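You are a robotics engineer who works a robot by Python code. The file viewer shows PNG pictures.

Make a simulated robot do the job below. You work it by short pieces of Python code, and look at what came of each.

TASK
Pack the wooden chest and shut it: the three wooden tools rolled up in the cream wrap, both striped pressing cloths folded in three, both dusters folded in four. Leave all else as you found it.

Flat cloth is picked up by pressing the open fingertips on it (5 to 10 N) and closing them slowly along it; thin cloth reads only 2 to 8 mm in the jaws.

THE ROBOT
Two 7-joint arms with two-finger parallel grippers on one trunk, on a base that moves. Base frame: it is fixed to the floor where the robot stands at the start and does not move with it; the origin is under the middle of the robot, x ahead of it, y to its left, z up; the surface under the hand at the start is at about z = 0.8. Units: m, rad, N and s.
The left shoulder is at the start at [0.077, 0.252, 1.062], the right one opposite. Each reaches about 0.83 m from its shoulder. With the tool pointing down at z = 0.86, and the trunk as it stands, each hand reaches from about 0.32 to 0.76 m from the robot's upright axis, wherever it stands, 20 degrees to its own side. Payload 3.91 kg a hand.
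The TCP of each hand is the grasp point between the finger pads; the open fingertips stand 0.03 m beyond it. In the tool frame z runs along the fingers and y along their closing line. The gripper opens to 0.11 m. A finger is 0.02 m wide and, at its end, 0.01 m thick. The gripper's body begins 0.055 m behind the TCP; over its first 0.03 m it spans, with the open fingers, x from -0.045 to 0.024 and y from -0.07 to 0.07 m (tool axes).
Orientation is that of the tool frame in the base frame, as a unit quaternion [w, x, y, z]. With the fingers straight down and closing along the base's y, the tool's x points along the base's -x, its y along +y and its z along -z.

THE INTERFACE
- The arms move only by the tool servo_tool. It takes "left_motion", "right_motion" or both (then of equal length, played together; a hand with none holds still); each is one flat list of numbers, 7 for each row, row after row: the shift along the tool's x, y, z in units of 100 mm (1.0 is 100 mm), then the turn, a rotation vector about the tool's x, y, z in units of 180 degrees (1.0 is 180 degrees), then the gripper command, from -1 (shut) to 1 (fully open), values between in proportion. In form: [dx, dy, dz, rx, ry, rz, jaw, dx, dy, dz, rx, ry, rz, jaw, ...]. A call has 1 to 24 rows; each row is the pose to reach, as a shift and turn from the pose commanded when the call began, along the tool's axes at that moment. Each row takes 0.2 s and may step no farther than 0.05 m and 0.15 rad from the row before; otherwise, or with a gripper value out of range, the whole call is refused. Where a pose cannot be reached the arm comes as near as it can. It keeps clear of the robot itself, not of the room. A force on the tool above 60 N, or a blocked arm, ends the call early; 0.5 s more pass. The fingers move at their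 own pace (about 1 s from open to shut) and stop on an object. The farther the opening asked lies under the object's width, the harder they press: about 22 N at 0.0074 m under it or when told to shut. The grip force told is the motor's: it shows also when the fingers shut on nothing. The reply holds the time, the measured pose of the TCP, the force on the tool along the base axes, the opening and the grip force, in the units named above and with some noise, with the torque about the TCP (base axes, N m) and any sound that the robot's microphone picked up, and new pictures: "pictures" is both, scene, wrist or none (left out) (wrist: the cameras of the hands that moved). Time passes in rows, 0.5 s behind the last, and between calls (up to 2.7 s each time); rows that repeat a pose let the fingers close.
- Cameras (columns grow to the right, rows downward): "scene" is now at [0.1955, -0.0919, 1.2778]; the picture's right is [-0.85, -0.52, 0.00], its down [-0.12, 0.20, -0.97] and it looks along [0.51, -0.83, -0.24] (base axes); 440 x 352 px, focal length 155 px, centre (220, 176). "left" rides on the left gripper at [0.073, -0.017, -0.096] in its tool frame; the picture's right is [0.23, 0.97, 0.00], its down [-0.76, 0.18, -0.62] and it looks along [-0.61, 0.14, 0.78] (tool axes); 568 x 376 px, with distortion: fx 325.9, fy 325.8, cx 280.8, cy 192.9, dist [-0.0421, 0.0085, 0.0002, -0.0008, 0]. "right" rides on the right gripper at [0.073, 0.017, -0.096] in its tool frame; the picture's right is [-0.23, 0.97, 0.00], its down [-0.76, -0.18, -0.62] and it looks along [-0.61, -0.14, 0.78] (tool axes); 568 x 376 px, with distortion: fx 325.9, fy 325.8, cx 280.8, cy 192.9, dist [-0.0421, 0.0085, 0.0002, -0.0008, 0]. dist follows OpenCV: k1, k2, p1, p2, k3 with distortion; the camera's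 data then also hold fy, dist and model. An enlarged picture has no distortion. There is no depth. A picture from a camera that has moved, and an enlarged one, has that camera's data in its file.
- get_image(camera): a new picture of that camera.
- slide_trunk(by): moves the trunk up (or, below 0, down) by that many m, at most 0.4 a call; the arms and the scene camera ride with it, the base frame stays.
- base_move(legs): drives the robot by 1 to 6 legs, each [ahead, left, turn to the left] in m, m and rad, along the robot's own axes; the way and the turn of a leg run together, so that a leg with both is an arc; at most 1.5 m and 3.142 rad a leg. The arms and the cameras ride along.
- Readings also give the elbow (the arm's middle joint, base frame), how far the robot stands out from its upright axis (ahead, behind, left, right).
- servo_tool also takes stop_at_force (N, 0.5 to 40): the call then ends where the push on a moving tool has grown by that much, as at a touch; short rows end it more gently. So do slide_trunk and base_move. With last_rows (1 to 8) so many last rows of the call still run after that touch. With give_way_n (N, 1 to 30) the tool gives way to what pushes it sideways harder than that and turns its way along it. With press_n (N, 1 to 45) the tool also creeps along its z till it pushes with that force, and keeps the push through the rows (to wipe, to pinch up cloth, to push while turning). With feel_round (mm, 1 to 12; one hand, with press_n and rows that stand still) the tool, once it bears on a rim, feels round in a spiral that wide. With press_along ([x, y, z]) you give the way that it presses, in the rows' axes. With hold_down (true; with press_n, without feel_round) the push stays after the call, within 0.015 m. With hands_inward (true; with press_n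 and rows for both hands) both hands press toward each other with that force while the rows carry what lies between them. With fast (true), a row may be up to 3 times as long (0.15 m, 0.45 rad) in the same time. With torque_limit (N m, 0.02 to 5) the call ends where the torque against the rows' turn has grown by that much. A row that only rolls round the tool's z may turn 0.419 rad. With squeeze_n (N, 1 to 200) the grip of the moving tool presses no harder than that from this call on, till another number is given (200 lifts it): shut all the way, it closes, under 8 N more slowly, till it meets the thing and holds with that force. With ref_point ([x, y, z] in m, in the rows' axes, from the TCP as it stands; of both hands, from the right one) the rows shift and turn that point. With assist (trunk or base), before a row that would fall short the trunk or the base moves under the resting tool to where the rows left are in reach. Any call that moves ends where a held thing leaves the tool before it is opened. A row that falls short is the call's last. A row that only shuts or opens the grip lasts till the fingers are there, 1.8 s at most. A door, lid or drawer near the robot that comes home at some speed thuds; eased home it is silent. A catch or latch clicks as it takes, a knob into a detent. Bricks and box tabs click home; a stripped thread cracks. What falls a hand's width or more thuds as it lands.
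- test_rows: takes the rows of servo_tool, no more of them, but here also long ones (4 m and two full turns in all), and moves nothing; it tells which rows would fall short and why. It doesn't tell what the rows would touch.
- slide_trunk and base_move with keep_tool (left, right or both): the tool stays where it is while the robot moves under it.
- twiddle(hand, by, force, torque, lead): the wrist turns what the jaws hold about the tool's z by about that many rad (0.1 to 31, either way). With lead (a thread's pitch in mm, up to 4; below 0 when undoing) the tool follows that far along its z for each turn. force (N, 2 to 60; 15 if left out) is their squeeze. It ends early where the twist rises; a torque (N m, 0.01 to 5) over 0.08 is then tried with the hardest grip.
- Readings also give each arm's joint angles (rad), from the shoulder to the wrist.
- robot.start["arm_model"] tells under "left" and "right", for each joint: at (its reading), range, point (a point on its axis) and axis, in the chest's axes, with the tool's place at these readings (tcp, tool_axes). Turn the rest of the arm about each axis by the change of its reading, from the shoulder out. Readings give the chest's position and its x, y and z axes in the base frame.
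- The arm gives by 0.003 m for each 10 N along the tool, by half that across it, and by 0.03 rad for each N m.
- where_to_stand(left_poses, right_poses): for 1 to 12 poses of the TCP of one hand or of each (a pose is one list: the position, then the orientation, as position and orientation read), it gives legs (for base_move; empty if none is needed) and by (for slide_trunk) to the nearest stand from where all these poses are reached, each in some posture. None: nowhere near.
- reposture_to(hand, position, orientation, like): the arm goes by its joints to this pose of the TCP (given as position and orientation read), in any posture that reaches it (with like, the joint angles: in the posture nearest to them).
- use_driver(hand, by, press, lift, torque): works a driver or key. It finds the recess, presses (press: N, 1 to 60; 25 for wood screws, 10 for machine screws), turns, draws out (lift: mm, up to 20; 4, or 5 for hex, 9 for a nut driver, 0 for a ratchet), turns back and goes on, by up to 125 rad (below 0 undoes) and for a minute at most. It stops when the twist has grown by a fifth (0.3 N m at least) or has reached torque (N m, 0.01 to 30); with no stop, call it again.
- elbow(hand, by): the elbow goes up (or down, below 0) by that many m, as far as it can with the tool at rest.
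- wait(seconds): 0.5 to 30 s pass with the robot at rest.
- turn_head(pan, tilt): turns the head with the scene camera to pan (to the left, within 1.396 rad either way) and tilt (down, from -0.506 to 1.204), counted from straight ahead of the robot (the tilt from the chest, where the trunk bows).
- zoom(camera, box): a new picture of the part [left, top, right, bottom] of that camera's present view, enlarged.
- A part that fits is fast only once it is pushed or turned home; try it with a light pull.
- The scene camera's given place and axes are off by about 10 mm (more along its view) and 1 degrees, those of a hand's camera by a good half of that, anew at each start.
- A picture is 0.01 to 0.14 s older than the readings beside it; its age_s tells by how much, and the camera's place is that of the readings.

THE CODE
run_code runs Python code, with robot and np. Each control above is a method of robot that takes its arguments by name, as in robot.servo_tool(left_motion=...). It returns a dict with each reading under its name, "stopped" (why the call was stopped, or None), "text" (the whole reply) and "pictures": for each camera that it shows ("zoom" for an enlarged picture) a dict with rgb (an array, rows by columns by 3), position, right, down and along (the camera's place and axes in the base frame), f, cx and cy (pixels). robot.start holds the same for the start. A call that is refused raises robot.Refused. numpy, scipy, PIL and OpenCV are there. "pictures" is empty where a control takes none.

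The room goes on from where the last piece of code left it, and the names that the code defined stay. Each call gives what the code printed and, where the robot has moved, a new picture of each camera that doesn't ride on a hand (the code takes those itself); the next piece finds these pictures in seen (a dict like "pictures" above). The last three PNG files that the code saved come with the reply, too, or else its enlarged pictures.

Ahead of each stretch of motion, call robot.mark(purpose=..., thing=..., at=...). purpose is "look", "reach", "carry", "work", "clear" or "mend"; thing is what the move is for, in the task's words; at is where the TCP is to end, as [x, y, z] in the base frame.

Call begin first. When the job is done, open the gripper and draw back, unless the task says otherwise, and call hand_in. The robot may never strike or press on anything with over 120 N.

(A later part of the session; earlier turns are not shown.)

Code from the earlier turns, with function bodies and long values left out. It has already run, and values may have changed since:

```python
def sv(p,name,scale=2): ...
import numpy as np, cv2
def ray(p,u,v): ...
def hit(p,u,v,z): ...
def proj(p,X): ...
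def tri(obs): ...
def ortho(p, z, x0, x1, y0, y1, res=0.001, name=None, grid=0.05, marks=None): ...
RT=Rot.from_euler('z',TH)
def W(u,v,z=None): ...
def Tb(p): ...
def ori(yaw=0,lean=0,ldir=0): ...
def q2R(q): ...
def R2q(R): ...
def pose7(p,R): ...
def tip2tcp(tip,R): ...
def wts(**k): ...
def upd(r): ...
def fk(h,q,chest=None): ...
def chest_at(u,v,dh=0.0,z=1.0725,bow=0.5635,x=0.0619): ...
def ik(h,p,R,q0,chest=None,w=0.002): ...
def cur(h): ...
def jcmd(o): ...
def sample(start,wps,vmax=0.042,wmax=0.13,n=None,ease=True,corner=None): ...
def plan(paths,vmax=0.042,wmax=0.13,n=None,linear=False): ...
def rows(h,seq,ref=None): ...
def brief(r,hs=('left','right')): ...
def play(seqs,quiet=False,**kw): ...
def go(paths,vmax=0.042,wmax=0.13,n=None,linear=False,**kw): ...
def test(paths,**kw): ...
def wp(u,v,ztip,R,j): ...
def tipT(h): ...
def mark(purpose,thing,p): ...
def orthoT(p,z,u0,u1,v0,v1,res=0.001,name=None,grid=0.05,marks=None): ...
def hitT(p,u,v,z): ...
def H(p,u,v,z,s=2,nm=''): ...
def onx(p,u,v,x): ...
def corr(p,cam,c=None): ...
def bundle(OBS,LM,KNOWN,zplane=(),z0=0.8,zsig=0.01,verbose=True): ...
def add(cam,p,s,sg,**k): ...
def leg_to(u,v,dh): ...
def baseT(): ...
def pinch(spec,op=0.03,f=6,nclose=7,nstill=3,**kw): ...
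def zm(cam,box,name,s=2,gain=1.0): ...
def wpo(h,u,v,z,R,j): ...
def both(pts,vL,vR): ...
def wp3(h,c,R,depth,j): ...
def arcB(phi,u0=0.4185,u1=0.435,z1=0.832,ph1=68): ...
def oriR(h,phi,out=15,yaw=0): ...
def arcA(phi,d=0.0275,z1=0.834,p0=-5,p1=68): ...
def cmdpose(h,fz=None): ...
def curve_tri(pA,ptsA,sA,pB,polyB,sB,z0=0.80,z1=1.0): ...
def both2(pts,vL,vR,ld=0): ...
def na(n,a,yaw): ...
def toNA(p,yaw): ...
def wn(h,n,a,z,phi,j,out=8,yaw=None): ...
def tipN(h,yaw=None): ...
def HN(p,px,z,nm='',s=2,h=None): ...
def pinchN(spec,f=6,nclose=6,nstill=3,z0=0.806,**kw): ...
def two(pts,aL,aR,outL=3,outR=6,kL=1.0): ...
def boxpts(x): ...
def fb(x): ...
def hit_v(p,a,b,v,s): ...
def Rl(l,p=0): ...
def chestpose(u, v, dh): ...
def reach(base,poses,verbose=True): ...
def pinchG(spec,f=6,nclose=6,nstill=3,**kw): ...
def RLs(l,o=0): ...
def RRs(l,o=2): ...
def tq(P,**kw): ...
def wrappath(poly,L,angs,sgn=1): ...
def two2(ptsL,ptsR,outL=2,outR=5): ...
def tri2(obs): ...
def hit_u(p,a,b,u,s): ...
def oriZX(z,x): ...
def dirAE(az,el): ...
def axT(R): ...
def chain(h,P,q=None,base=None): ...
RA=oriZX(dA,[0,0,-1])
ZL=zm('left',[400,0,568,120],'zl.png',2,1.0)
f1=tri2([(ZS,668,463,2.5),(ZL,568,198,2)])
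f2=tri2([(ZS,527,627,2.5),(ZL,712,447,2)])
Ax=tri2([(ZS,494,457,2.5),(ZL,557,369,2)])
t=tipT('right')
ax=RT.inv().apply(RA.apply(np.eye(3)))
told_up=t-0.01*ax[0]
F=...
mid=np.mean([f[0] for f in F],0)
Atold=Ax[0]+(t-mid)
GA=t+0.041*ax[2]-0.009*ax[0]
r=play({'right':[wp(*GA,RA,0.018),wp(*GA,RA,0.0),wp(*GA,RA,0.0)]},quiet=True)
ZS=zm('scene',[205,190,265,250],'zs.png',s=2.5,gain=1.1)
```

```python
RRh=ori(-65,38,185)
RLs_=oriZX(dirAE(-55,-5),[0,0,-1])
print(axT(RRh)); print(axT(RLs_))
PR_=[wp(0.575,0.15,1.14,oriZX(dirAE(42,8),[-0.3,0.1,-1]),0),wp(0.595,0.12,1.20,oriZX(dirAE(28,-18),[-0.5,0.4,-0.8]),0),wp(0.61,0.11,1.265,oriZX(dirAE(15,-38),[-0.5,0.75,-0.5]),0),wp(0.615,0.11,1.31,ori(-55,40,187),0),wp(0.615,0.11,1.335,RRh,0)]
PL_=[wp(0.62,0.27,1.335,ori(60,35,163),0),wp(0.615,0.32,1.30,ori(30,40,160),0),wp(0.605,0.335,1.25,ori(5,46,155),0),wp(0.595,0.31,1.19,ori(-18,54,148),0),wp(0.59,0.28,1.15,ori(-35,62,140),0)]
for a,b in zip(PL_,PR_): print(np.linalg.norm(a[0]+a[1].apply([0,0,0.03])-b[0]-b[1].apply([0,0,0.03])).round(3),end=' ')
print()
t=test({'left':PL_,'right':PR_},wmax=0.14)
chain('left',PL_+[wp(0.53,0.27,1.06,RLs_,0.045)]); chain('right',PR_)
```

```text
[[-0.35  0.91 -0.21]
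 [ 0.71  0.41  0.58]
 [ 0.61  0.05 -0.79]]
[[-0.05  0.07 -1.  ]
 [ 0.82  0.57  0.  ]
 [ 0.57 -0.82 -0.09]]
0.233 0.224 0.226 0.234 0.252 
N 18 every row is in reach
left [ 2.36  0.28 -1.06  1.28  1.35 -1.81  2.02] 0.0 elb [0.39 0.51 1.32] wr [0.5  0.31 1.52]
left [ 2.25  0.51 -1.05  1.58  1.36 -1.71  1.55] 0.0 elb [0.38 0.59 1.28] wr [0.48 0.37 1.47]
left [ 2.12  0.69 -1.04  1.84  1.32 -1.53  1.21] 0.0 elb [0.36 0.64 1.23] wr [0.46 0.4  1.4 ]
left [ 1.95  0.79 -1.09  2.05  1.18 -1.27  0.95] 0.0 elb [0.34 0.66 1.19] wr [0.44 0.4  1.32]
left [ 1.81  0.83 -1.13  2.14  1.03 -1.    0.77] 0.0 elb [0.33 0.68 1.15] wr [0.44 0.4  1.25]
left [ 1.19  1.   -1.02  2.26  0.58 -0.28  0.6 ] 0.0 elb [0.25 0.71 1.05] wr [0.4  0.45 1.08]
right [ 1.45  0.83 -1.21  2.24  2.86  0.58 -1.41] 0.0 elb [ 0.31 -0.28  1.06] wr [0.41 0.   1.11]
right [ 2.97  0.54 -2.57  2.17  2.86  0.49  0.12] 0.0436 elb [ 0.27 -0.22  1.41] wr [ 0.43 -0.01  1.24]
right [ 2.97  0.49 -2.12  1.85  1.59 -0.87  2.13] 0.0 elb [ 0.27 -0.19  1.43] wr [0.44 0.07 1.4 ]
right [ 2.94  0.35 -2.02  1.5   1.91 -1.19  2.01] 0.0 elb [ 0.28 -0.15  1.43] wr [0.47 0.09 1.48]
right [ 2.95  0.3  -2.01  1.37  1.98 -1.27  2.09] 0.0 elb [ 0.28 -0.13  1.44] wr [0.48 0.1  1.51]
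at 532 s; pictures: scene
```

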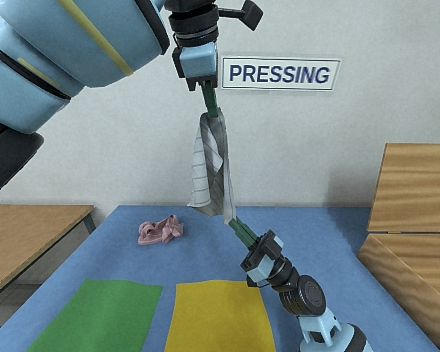

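```python
def oriAER(az,el,roll):
    """tool z along az/el; roll 0 = camera underneath, + = camera swings to the tool's left"""
    z=dirAE(az,el); dn=dirAE(az,el-90); lf=dirAE(az+90,0)
    return oriZX(z,dn*np.cos(np.radians(roll))+lf*np.sin(np.radians(roll)))
RRh=oriAER(12,-52,72); print(axT(RRh))
PR_=[wp(0.58,0.16,1.14,oriAER(58,10,8),0),wp(0.595,0.13,1.20,oriAER(58,-15,25),0),wp(0.61,0.115,1.265,oriAER(48,-36,45),0),wp(0.615,0.11,1.31,oriAER(30,-48,62),0),wp(0.615,0.11,1.335,RRh,0)]
PL_=[wp(0.62,0.27,1.335,ori(60,35,163),0),wp(0.615,0.32,1.30,ori(30,40,158),0),wp(0.605,0.335,1.25,ori(2,46,148),0),wp(0.595,0.31,1.19,oriAER(-45,-36,-12),0),wp(0.59,0.28,1.15,oriAER(-55,-27,0),0)]
for w in PL_: print(axT(w[1])[[0,2]].tolist())
t=test({'left':PL_,'right':PR_},wmax=0.14)
chain('left',PL_+[wp(0.53,0.27,1.06,oriAER(-65,-5,0),0.045)]); chain('right',PR_)
```

```text
[[-0.44  0.88 -0.19]
 [ 0.67  0.46  0.59]
 [ 0.6   0.13 -0.79]]
[[-0.46, -0.88, -0.13], [0.55, -0.17, -0.82]]
[[-0.73, -0.55, -0.4], [0.6, -0.24, -0.77]]
[[-0.78, -0.17, -0.6], [0.61, -0.38, -0.69]]
[[-0.55, 0.26, -0.79], [0.57, -0.57, -0.59]]
[[-0.26, 0.37, -0.89], [0.51, -0.73, -0.45]]
N 19 every row is in reach
left [ 2.36  0.28 -1.06  1.28  1.35 -1.81  2.02] 0.0 elb [0.39 0.51 1.32] wr [0.5  0.31 1.52]
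left [ 2.24  0.51 -1.03  1.57  1.37 -1.7   1.55] 0.0 elb [0.38 0.59 1.27] wr [0.48 0.37 1.47]
left [ 2.08  0.7  -0.99  1.81  1.39 -1.49  1.13] 0.0 elb [0.36 0.64 1.22] wr [0.47 0.42 1.4 ]
left [ 1.87  0.81 -0.99  1.97  1.38 -1.18  0.58] 0.0 elb [0.34 0.67 1.17] wr [0.47 0.44 1.32]
left [ 1.69  0.84 -0.99  2.01  1.39 -0.9   0.18] 0.0 elb [0.33 0.68 1.13] wr [0.48 0.44 1.25]
left [ 1.09  0.94 -0.83  2.14  1.65 -0.35 -0.49] 0.0 elb [0.24 0.7  1.02] wr [0.44 0.47 1.08]
right [ 1.43  0.84 -1.16  2.06  2.63  0.11 -1.25] 0.0 elb [ 0.31 -0.29  1.06] wr [ 0.47 -0.02  1.1 ]
right [ 2.65  0.83 -2.19  1.99  2.86 -0.04 -0.48] 0.0 elb [ 0.29 -0.28  1.32] wr [ 0.48 -0.05  1.26]
right [ 2.97  0.6  -2.27  1.75  2.37 -0.52  0.74] 0.0 elb [ 0.26 -0.23  1.41] wr [ 0.49 -0.02  1.39]
right [ 2.97  0.46 -2.11  1.53  2.16 -0.95  1.49] 0.0 elb [ 0.27 -0.18  1.43] wr [0.49 0.04 1.47]
right [ 2.97  0.33 -2.05  1.39  2.06 -1.2   1.98] 0.0 elb [ 0.28 -0.14  1.44] wr [0.48 0.08 1.51]
at 532 s; pictures: scene
```

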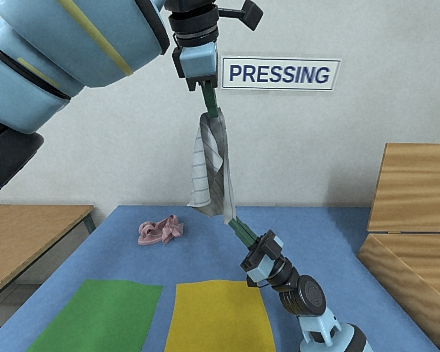

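```python
mark('work','grey striped pressing cloth',PR_[-1][0])
r=go({'left':PL_,'right':PR_},wmax=0.14,quiet=True); brief(r)
if not r['stopped']:
    R5=oriAER(-55,-27,0)
    r=play({'left':[wp(0.59,0.28,1.15,R5,0.02),wp(0.585,0.287,1.152,R5,0.04),wp(0.572,0.305,1.155,oriAER(-56,-22,0),0.045),wp(0.555,0.325,1.145,oriAER(-57,-15,0),0.045),wp(0.54,0.335,1.125,oriAER(-58,-8,0),0.045)]},quiet=True); brief(r)
ZS=zm('scene',[150,95,310,255],'zs.png',s=3,gain=1.1)
ZR=zm('right',[0,0,568,376],'zr.png',2,1.1)
ZL=zm('left',[0,0,568,376],'zl.png',2,1.0)
```

```text
t=537.0 
 left T[0.573  0.3003 1.1645] z^[ 0.51 -0.73 -0.45] open 0.0021 grip 22.1 F[ 0.6 -5.1  0.2] q[ 1.68  0.84 -0.98  2.02  1.38 -0.89  0.2 ] elbowT[0.33 0.68 1.12]
 right T[0.5975 0.1079 1.3579] z^[ 0.6   0.12 -0.79] open 0.0017 grip 22.2 F[-1.   1.7 -1.5] q[ 2.35  0.31 -1.05  1.38  1.29 -1.83  2.05] elbowT[ 0.39 -0.13  1.31]
  > left joints allow a turn about the tool's z of: [3.142, -3.316]
  > right joints allow a turn about the tool's z of: [1.047, -5.061]
t=539.0 
 left T[0.5246 0.3609 1.1296] z^[ 0.53 -0.84 -0.14] open 0.0454 grip 0.0 F[ 0.4 -3.9 -2.6] q[ 1.3   1.17 -0.87  2.21  1.64 -0.36 -0.22] elbowT[0.22 0.74 1.1 ]
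 right T[0.5974 0.1072 1.3595] z^[ 0.6   0.12 -0.79] open 0.0017 grip 22.5 F[-0.3  0.3  0.9] q[ 2.35  0.31 -1.05  1.38  1.29 -1.83  2.05] elbowT[ 0.39 -0.13  1.31]
  > left joints allow a turn about the tool's z of: [2.793, -4.189]
at 543 s; pictures: scene, zs.png, zr.png, zl.png
```

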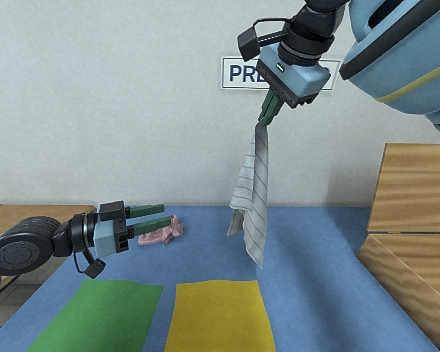

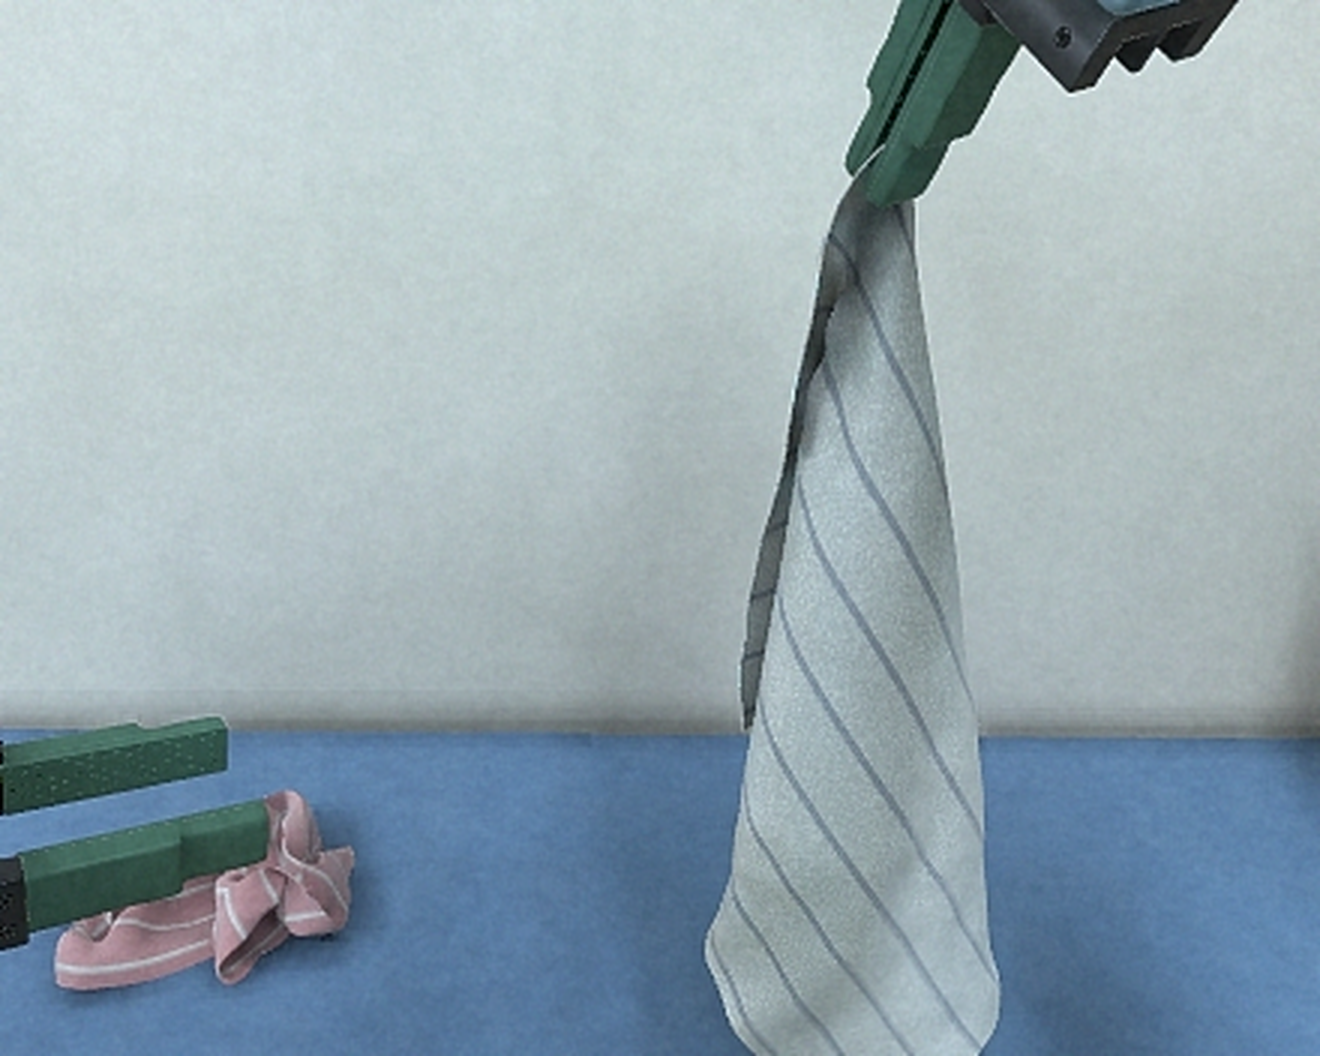

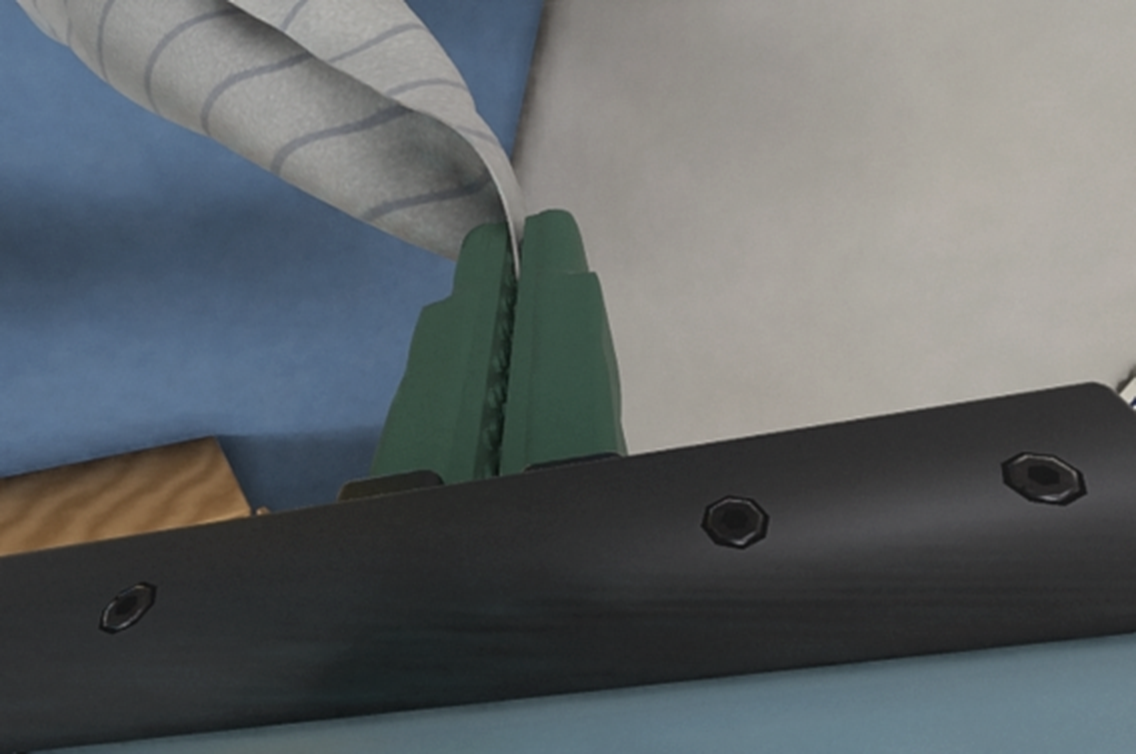

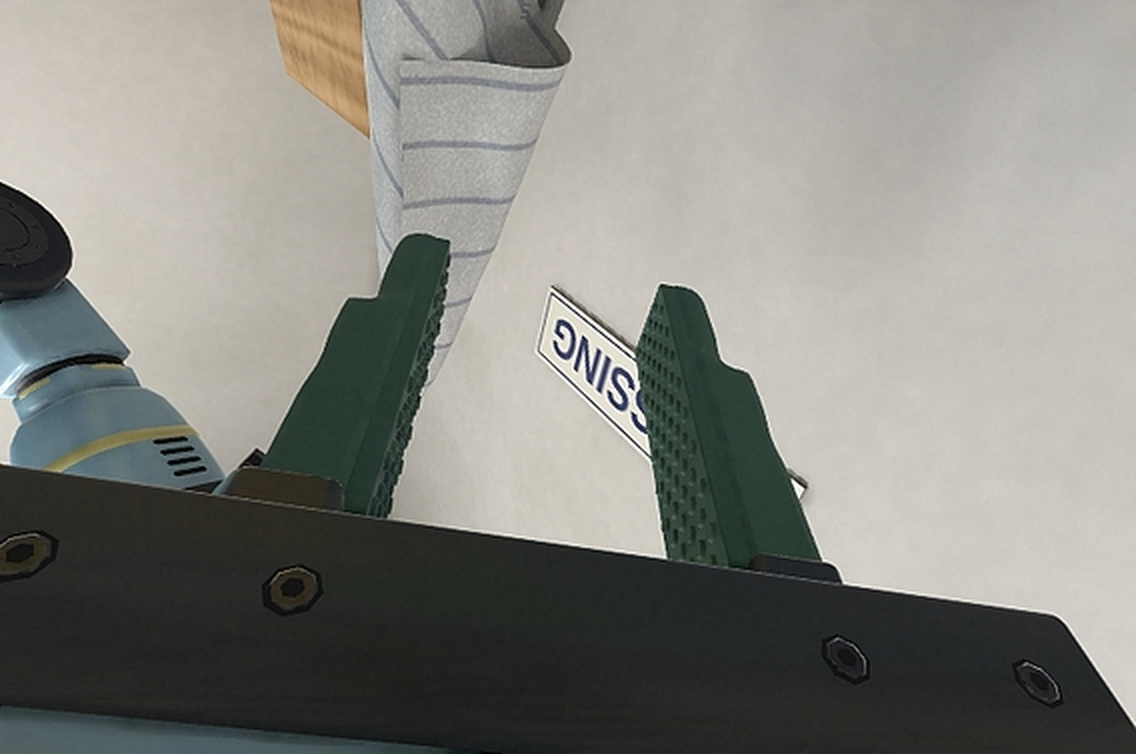

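```python
ZS=zm('scene',[175,115,335,275],'zs.png',s=3,gain=1.1)
ZL=zm('left',[80,0,380,250],'zl.png',2,1.0)
ZR=zm('right',[0,0,320,200],'zr.png',2,1.1)
```

```text
at 545 s; pictures: zs.png, zl.png, zr.png
```

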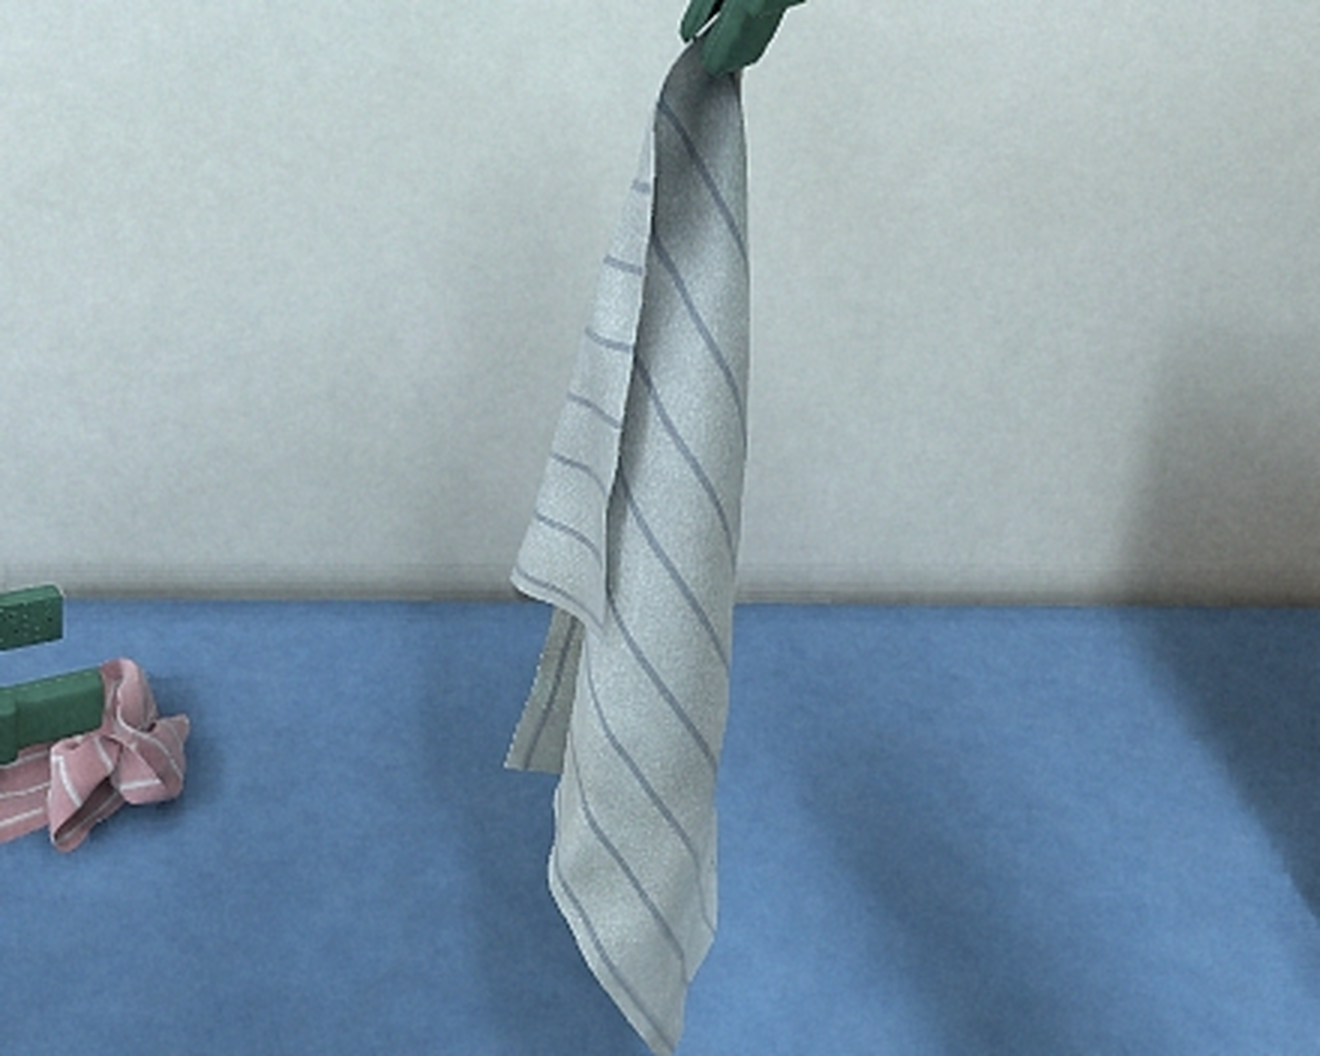

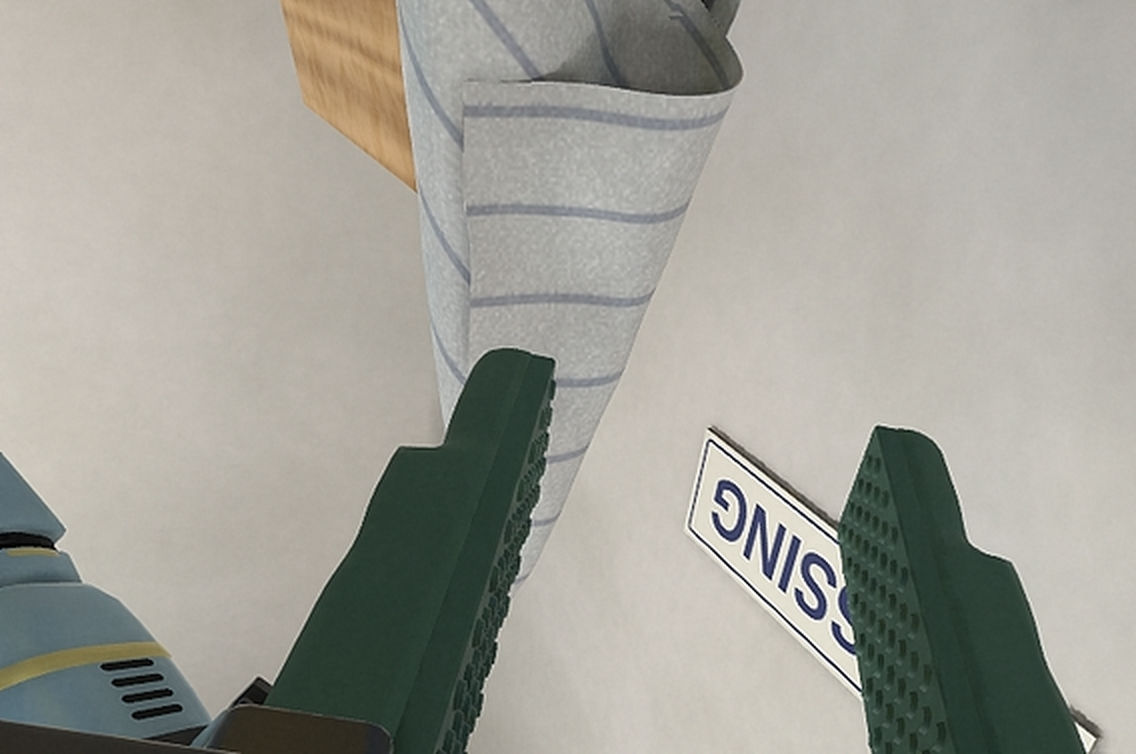

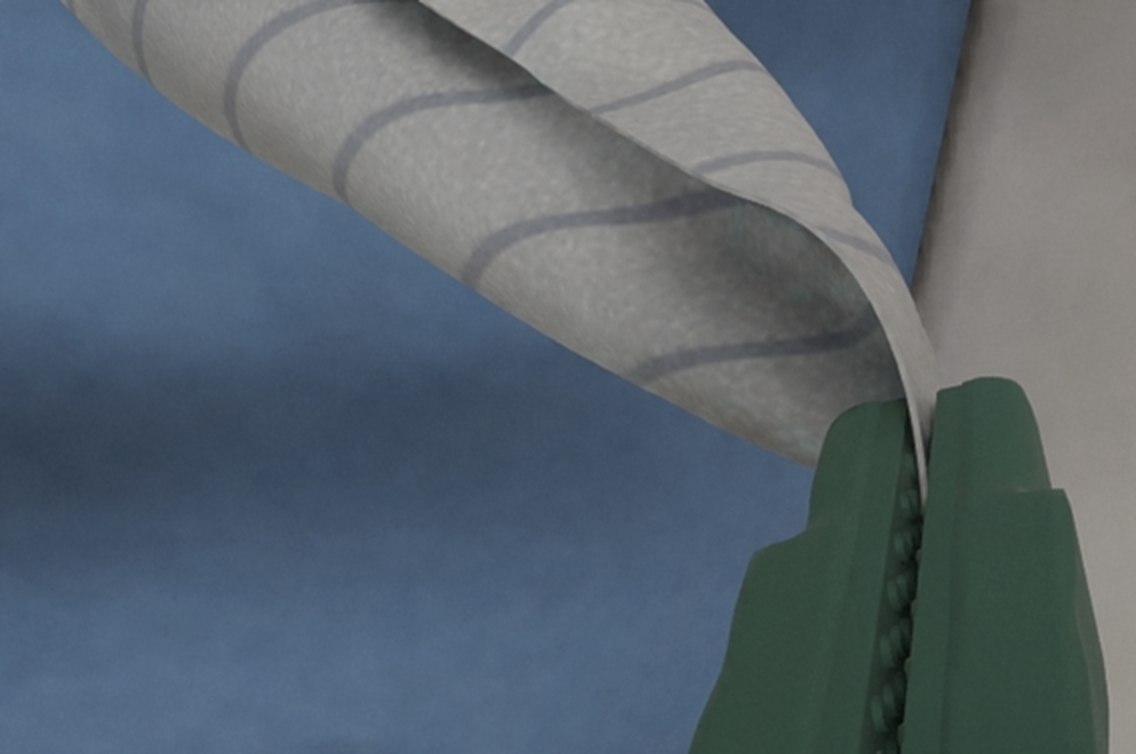

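```python
print('C',tri2([(ZS,603,628,3),(ZL,466,82,2)]))
print('s1',tri2([(ZS,604,612,3),(ZL,466,112,2)]),'s2',tri2([(ZS,603,560,3),(ZL,467,211,2)]),'s3',tri2([(ZS,607,495,3),(ZL,470,302,2)]))
print('fold',tri2([(ZS,512,582,3),(ZL,715,94,2)]),tri2([(ZS,512,582,3),(ZL,742,80,2)]), tri2([(ZS,560,604,3),(ZL,590,86,2)]))
print(tipT('right'),tipT('left'))
```

```text
C (array([0.5811, 0.1376, 1.1044]), [0.0058, 0.0058])
s1 (array([0.5816, 0.1378, 1.1123]), [0.0056, 0.0056]) s2 (array([0.582 , 0.141 , 1.1391]), [0.004, 0.004]) s3 (array([0.585 , 0.1416, 1.1674]), [0.0036, 0.0036])
fold (array([0.6423, 0.1712, 1.0881]), [0.0008, 0.0008]) (array([0.6511, 0.1705, 1.0824]), [0.0002, 0.0002]) (array([0.6121, 0.1518, 1.0959]), [0.0032, 0.0032])
[0.6154713  0.11085485 1.33586518] [0.54040253 0.3357744  1.12527995]
at 545 s; pictures: none, as the robot has not moved
```

```python
RRh2=oriAER(0,-55,103)
PR_=[wp(0.635,0.14,1.335,oriAER(6,-54,88),0),wp(0.655,0.18,1.335,RRh2,0)]
RC=oriAER(-25,-10,0)
PL_=[wp(0.545,0.305,1.125,oriAER(-42,-12,0),0.04),wp(0.56,0.265,1.125,RC,0.036)]
t=test({'left':PL_+[wp(0.665,0.215,1.115,RC,0.036)],'right':PR_+PR_[-1:]},wmax=0.08)
if 'every row' in t['text']:
    mark('reach','grey striped pressing cloth',PL_[-1][0])
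    r=go({'left':PL_,'right':PR_},wmax=0.075,quiet=True); brief(r)
```

```text
N 14 every row is in reach
t=546.9 
 left T[0.5335 0.2774 1.1298] z^[ 0.89 -0.41 -0.18] open 0.0357 grip 0.0 F[ 1.3 -4.5 -3.3] q[ 1.27  0.61 -0.88  2.4   0.19 -1.27  0.91] elbowT[0.32 0.62 1.01]
 right T[0.6379 0.1795 1.3586] z^[ 0.57 -0.   -0.82] open 0.0017 grip 21.7 F[-0.5 -0.3  1.4] q[ 2.44 -0.   -1.16  0.92  1.2  -1.8   2.65] elbowT[ 0.38 -0.03  1.34]
  > left joints allow a turn about the tool's z of: [5.411, -2.443]
  > right joints allow a turn about the tool's z of: [0.349, -5.585]
at 547 s; pictures: scene
```

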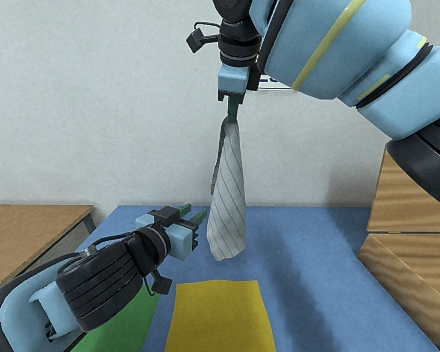

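```python
ZS=zm('scene',[170,165,260,255],'zs.png',s=2.5,gain=1.1)
ZL=zm('left',[130,0,430,250],'zl.png',2,1.0)
ZR=zm('right',[0,0,568,376],'zr.png',2,1.1)
```

```text
at 551 s; pictures: zs.png, zl.png, zr.png
```

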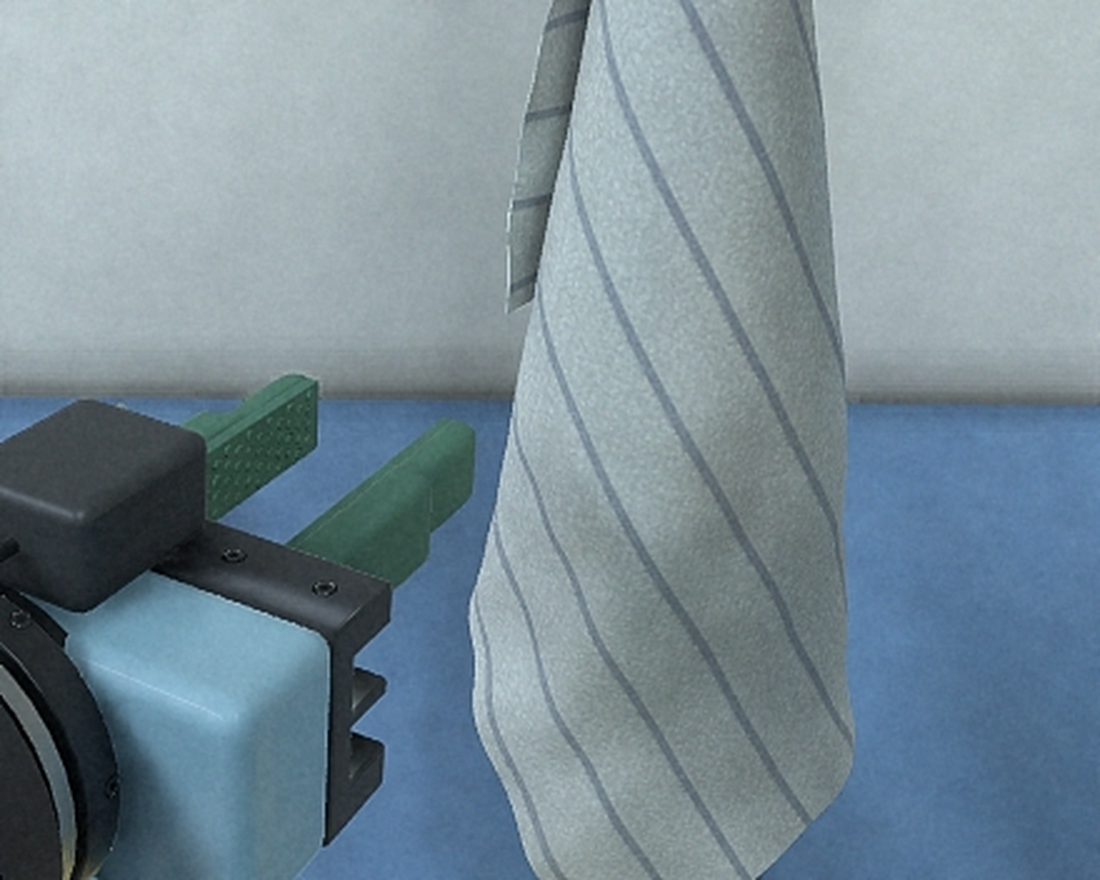

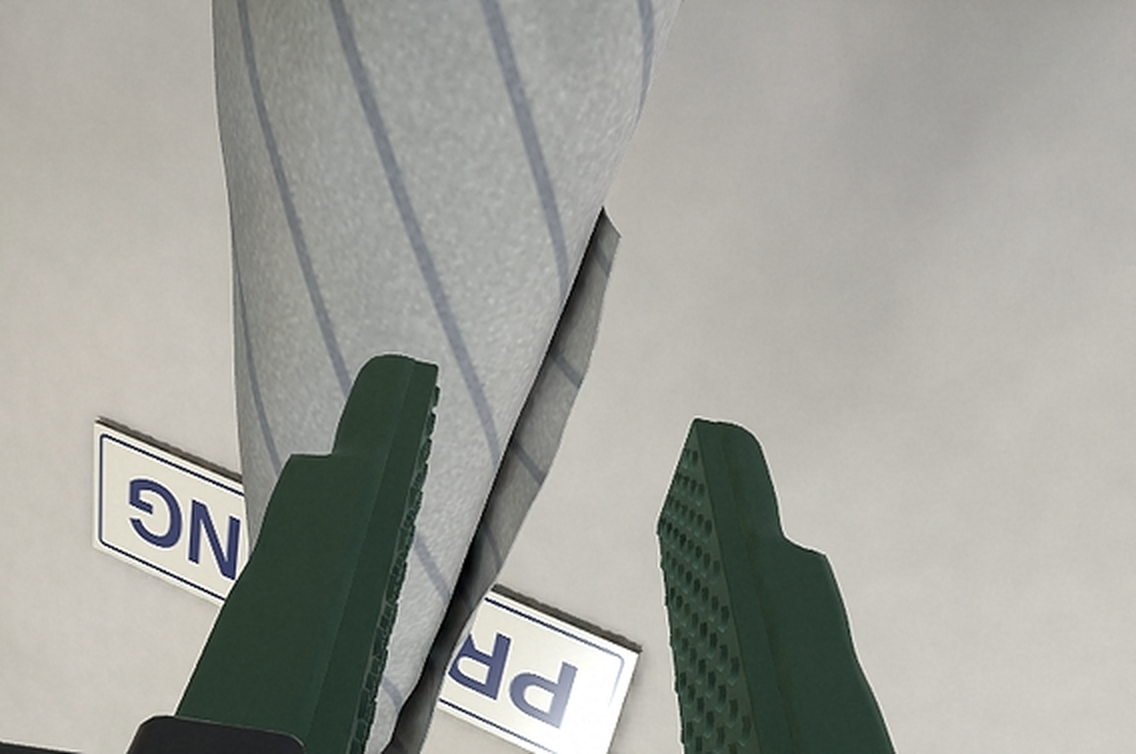

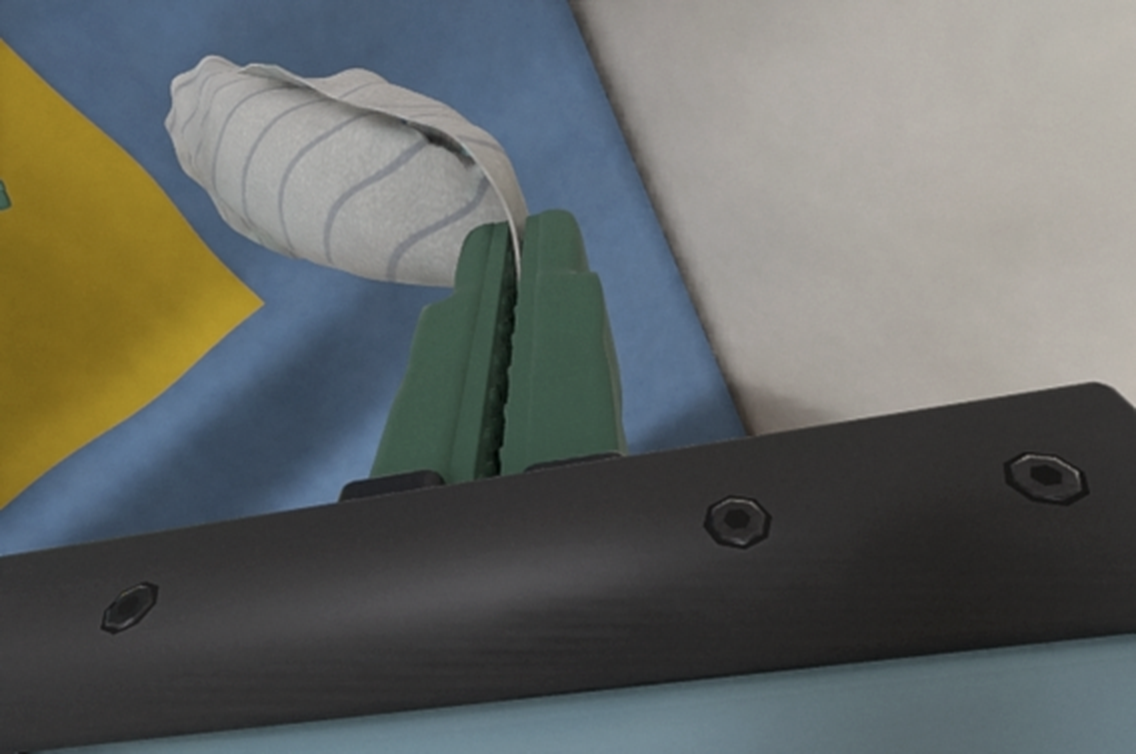

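```python
print('C',tri2([(ZS,510,313,2.5),(ZL,620,237,2)]))
ZS1=ZS; ZL1=ZL
ZS=zm('scene',[170,165,260,255],'zs.png',s=2.5,gain=1.1)
ZL=zm('left',[130,0,430,250],'zl.png',2,1.0)
ZR=zm('right',[60,0,240,120],'zr.png',2,1.1)
```

```text
C (array([0.6489, 0.2382, 1.1052]), [0.0003, 0.0003])
at 551 s; pictures: zs.png, zl.png, zr.png
```

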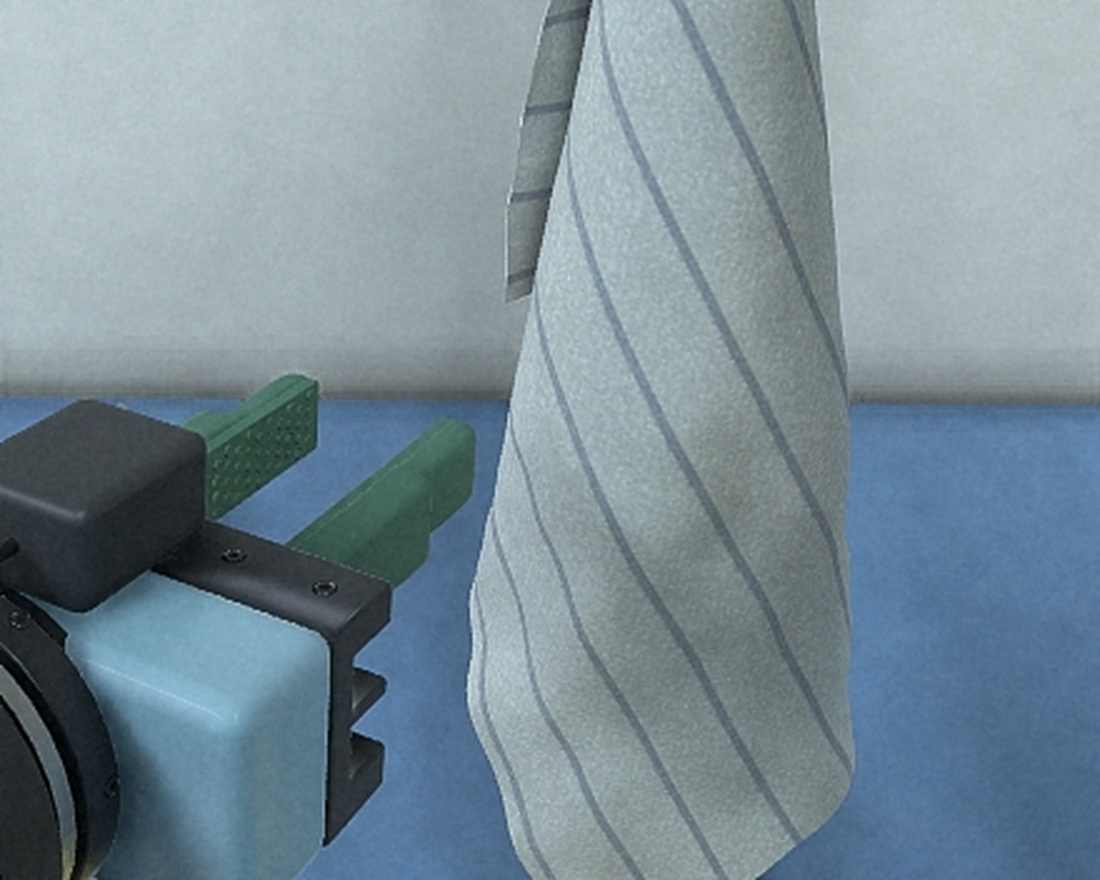

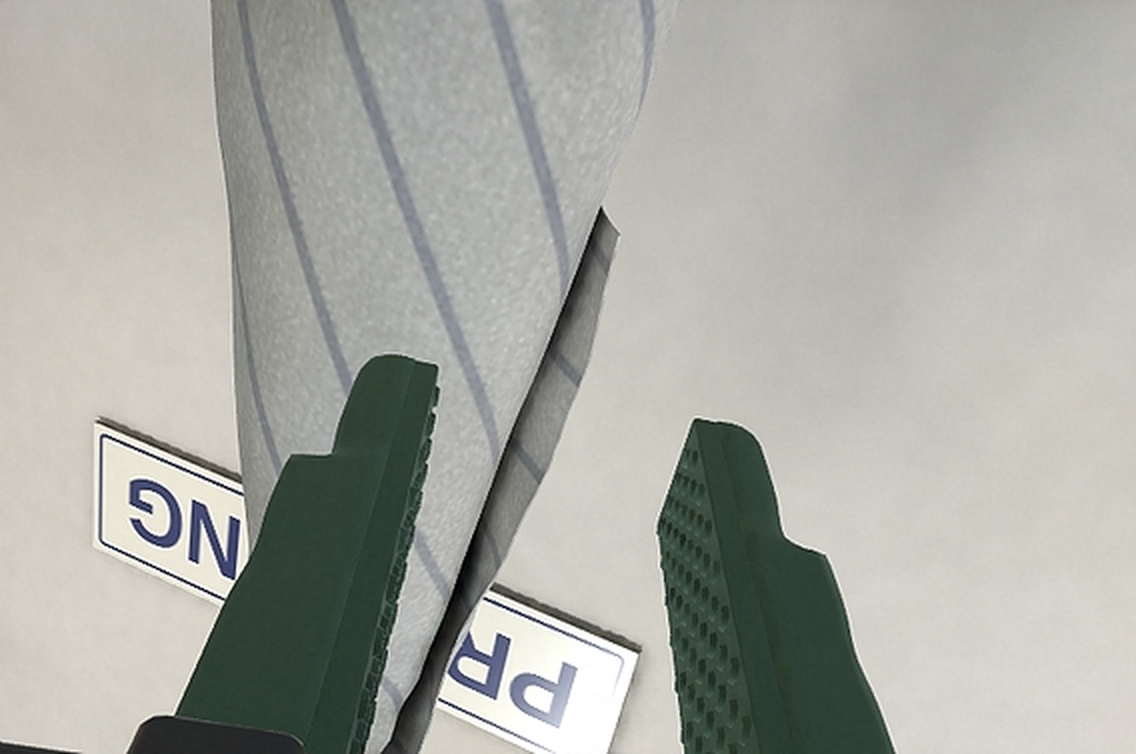

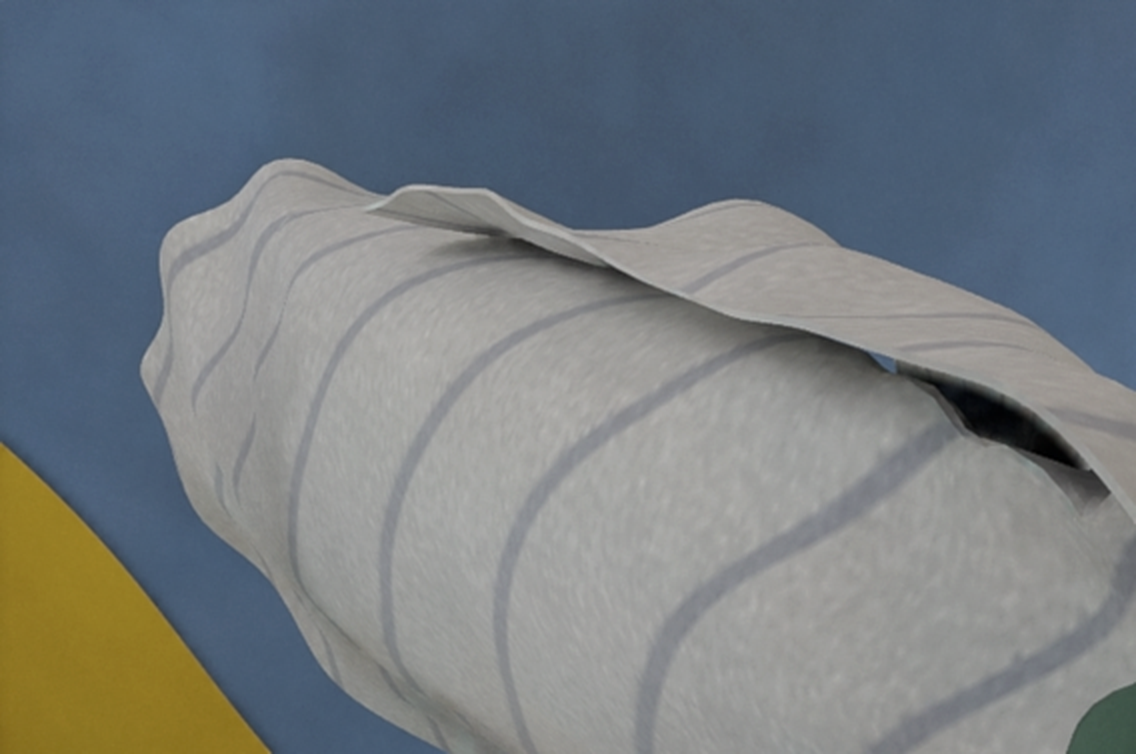

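```python
C=tri2([(ZS,508,303,2.5),(ZL,620,236,2)]); print(C, tri2([(ZS,508,303,2.5),(ZL,620,236,2),(ZR,366,210,2)]))
print('s1',tri2([(ZS,508,282,2.5),(ZL,611,276,2)]),'s2',tri2([(ZS,511,198,2.5),(ZL,583,382,2)]))
print('tab by right cam'); 
for px,z in [((366,210),1.105),((470,228),1.10),((570,232),1.095),((740,200),1.085)]: H(ZR,px[0],px[1],z,2)
print('main panel by right cam (stripe 6, 7)')
# silhouettes at z=1.11
print('scene sil'); 
for px in [(548,225),(540,260),(532,295),(524,335)]: H(ZS,px[0],px[1],1.11,2.5)
print('left sil')
for px in [(602,207),(575,280),(550,345),(515,430),(480,520)]: H(ZL,px[0],px[1],1.11,2)
# stripes of the main panel: epipolar intersections
def curve3(pa,ca,sa,pb,cb,sb):
    cb=np.array(cb,float); T=np.linspace(0,len(cb)-1,200); cbi=np.c_[np.interp(T,range(len(cb)),cb[:,0]),np.interp(T,range(len(cb)),cb[:,1])]
    for a in ca:
        res=[tri2([(pa,*a,sa),(pb,*b,sb)]) for b in cbi]; i=int(np.argmin([x[1][0] for x in res])); print('  ',res[i])
print('stripe through scene (537,305)'); curve3(ZS,[(537,305),(548,365),(575,445),(610,530)],2.5,ZL,[(488,0),(520,120),(555,230),(567,290)],2)
print('stripe through scene (568,160)'); curve3(ZS,[(568,165),(580,230),(610,310),(650,395),(690,470)],2.5,ZL,[(335,0),(380,160),(440,310),(495,445)],2)
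```

```text
(array([0.6524, 0.2381, 1.1059]), [0.0014, 0.0014]) (array([0.6588, 0.2379, 1.1048]), [0.0026, 0.0033, 0.0025])
s1 (array([0.6514, 0.2382, 1.1146]), [0.0011, 0.0011]) s2 (array([0.6556, 0.2368, 1.142 ]), [0.0017, 0.0017])
tab by right cam
 [0.6611 0.239  1.105 ]
 [0.6729 0.2303 1.1   ]
 [0.6863 0.2228 1.095 ]
 [0.7155 0.2133 1.085 ]
main panel by right cam (stripe 6, 7)
scene sil
 [0.6959 0.2283 1.11  ]
 [0.6732 0.2301 1.11  ]
 [0.6523 0.2317 1.11  ]
 [0.6303 0.2331 1.11  ]
left sil
 [0.7391 0.2    1.11  ]
 [0.6115 0.2434 1.11  ]
 [0.56   0.2608 1.11  ]
 [0.5226 0.2732 1.11  ]
 [0.4995 0.2811 1.11  ]
stripe through scene (537,305)
   (array([0.6401, 0.2296, 1.1143]), [0.0, 0.0])
   (array([0.6302, 0.2259, 1.0993]), [0.0, 0.0])
   (array([0.6197, 0.2171, 1.0774]), [0.0001, 0.0001])
   (array([0.6043, 0.2118, 1.0644]), [0.0073, 0.0073])
stripe through scene (568,160)
   (array([0.6438, 0.2205, 1.1608]), [0.0002, 0.0002])
   (array([0.6328, 0.2166, 1.1453]), [0.0001, 0.0001])
   (array([0.6233, 0.2074, 1.124 ]), [0.0001, 0.0001])
   (array([0.6152, 0.1952, 1.0999]), [0.0, 0.0])
   (array([0.613 , 0.1825, 1.0743]), [0.0, 0.0])
at 551 s; pictures: none, as the robot has not moved
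```

```python
RC=oriAER(-45,-4,0); axC=RT.inv().apply(RC.apply(np.eye(3))); print(axC.round(2))
Cp=np.array([0.653,0.2378,1.106])
S1=Cp-0.016*axC[2]+0.009*axC[1]-0.005*axC[0]
PL_=[wp(0.595,0.282,1.118,oriAER(-35,-7,0),0.03),wp(*(S1-0.015*axC[2]),RC,0.024),wp(*S1,RC,0.024)]
t=test({'left':PL_+[wp(*(S1+0.04*axC[2]),RC,0.024)]})
r=go({'left':PL_},vmax=0.02,quiet=True); brief(r,('left',))
ZS=zm('scene',[190,175,235,220],'zs.png',s=2.5,gain=1.1)
ZL=zm('left',[190,40,370,200],'zl.png',2,1.0)
ZR=zm('right',[60,0,240,120],'zr.png',2,1.1)
```

```text
[[-0.05  0.05 -1.  ]
 [ 0.71  0.71 -0.  ]
 [ 0.71 -0.71 -0.07]]
N 5 every row is in reach
t=553.0 
 left T[0.6273 0.2765 1.1147] z^[ 0.7  -0.71 -0.07] open 0.0241 grip 0.2 F[ 0.7 -4.8 -2.7] q[ 1.38  0.74 -0.98  1.96  0.62 -0.45  0.57] elbowT[0.32 0.65 1.05]
  > left joints allow a turn about the tool's z of: [5.76, -3.491]
at 553 s; pictures: scene, zs.png, zl.png, zr.png
```

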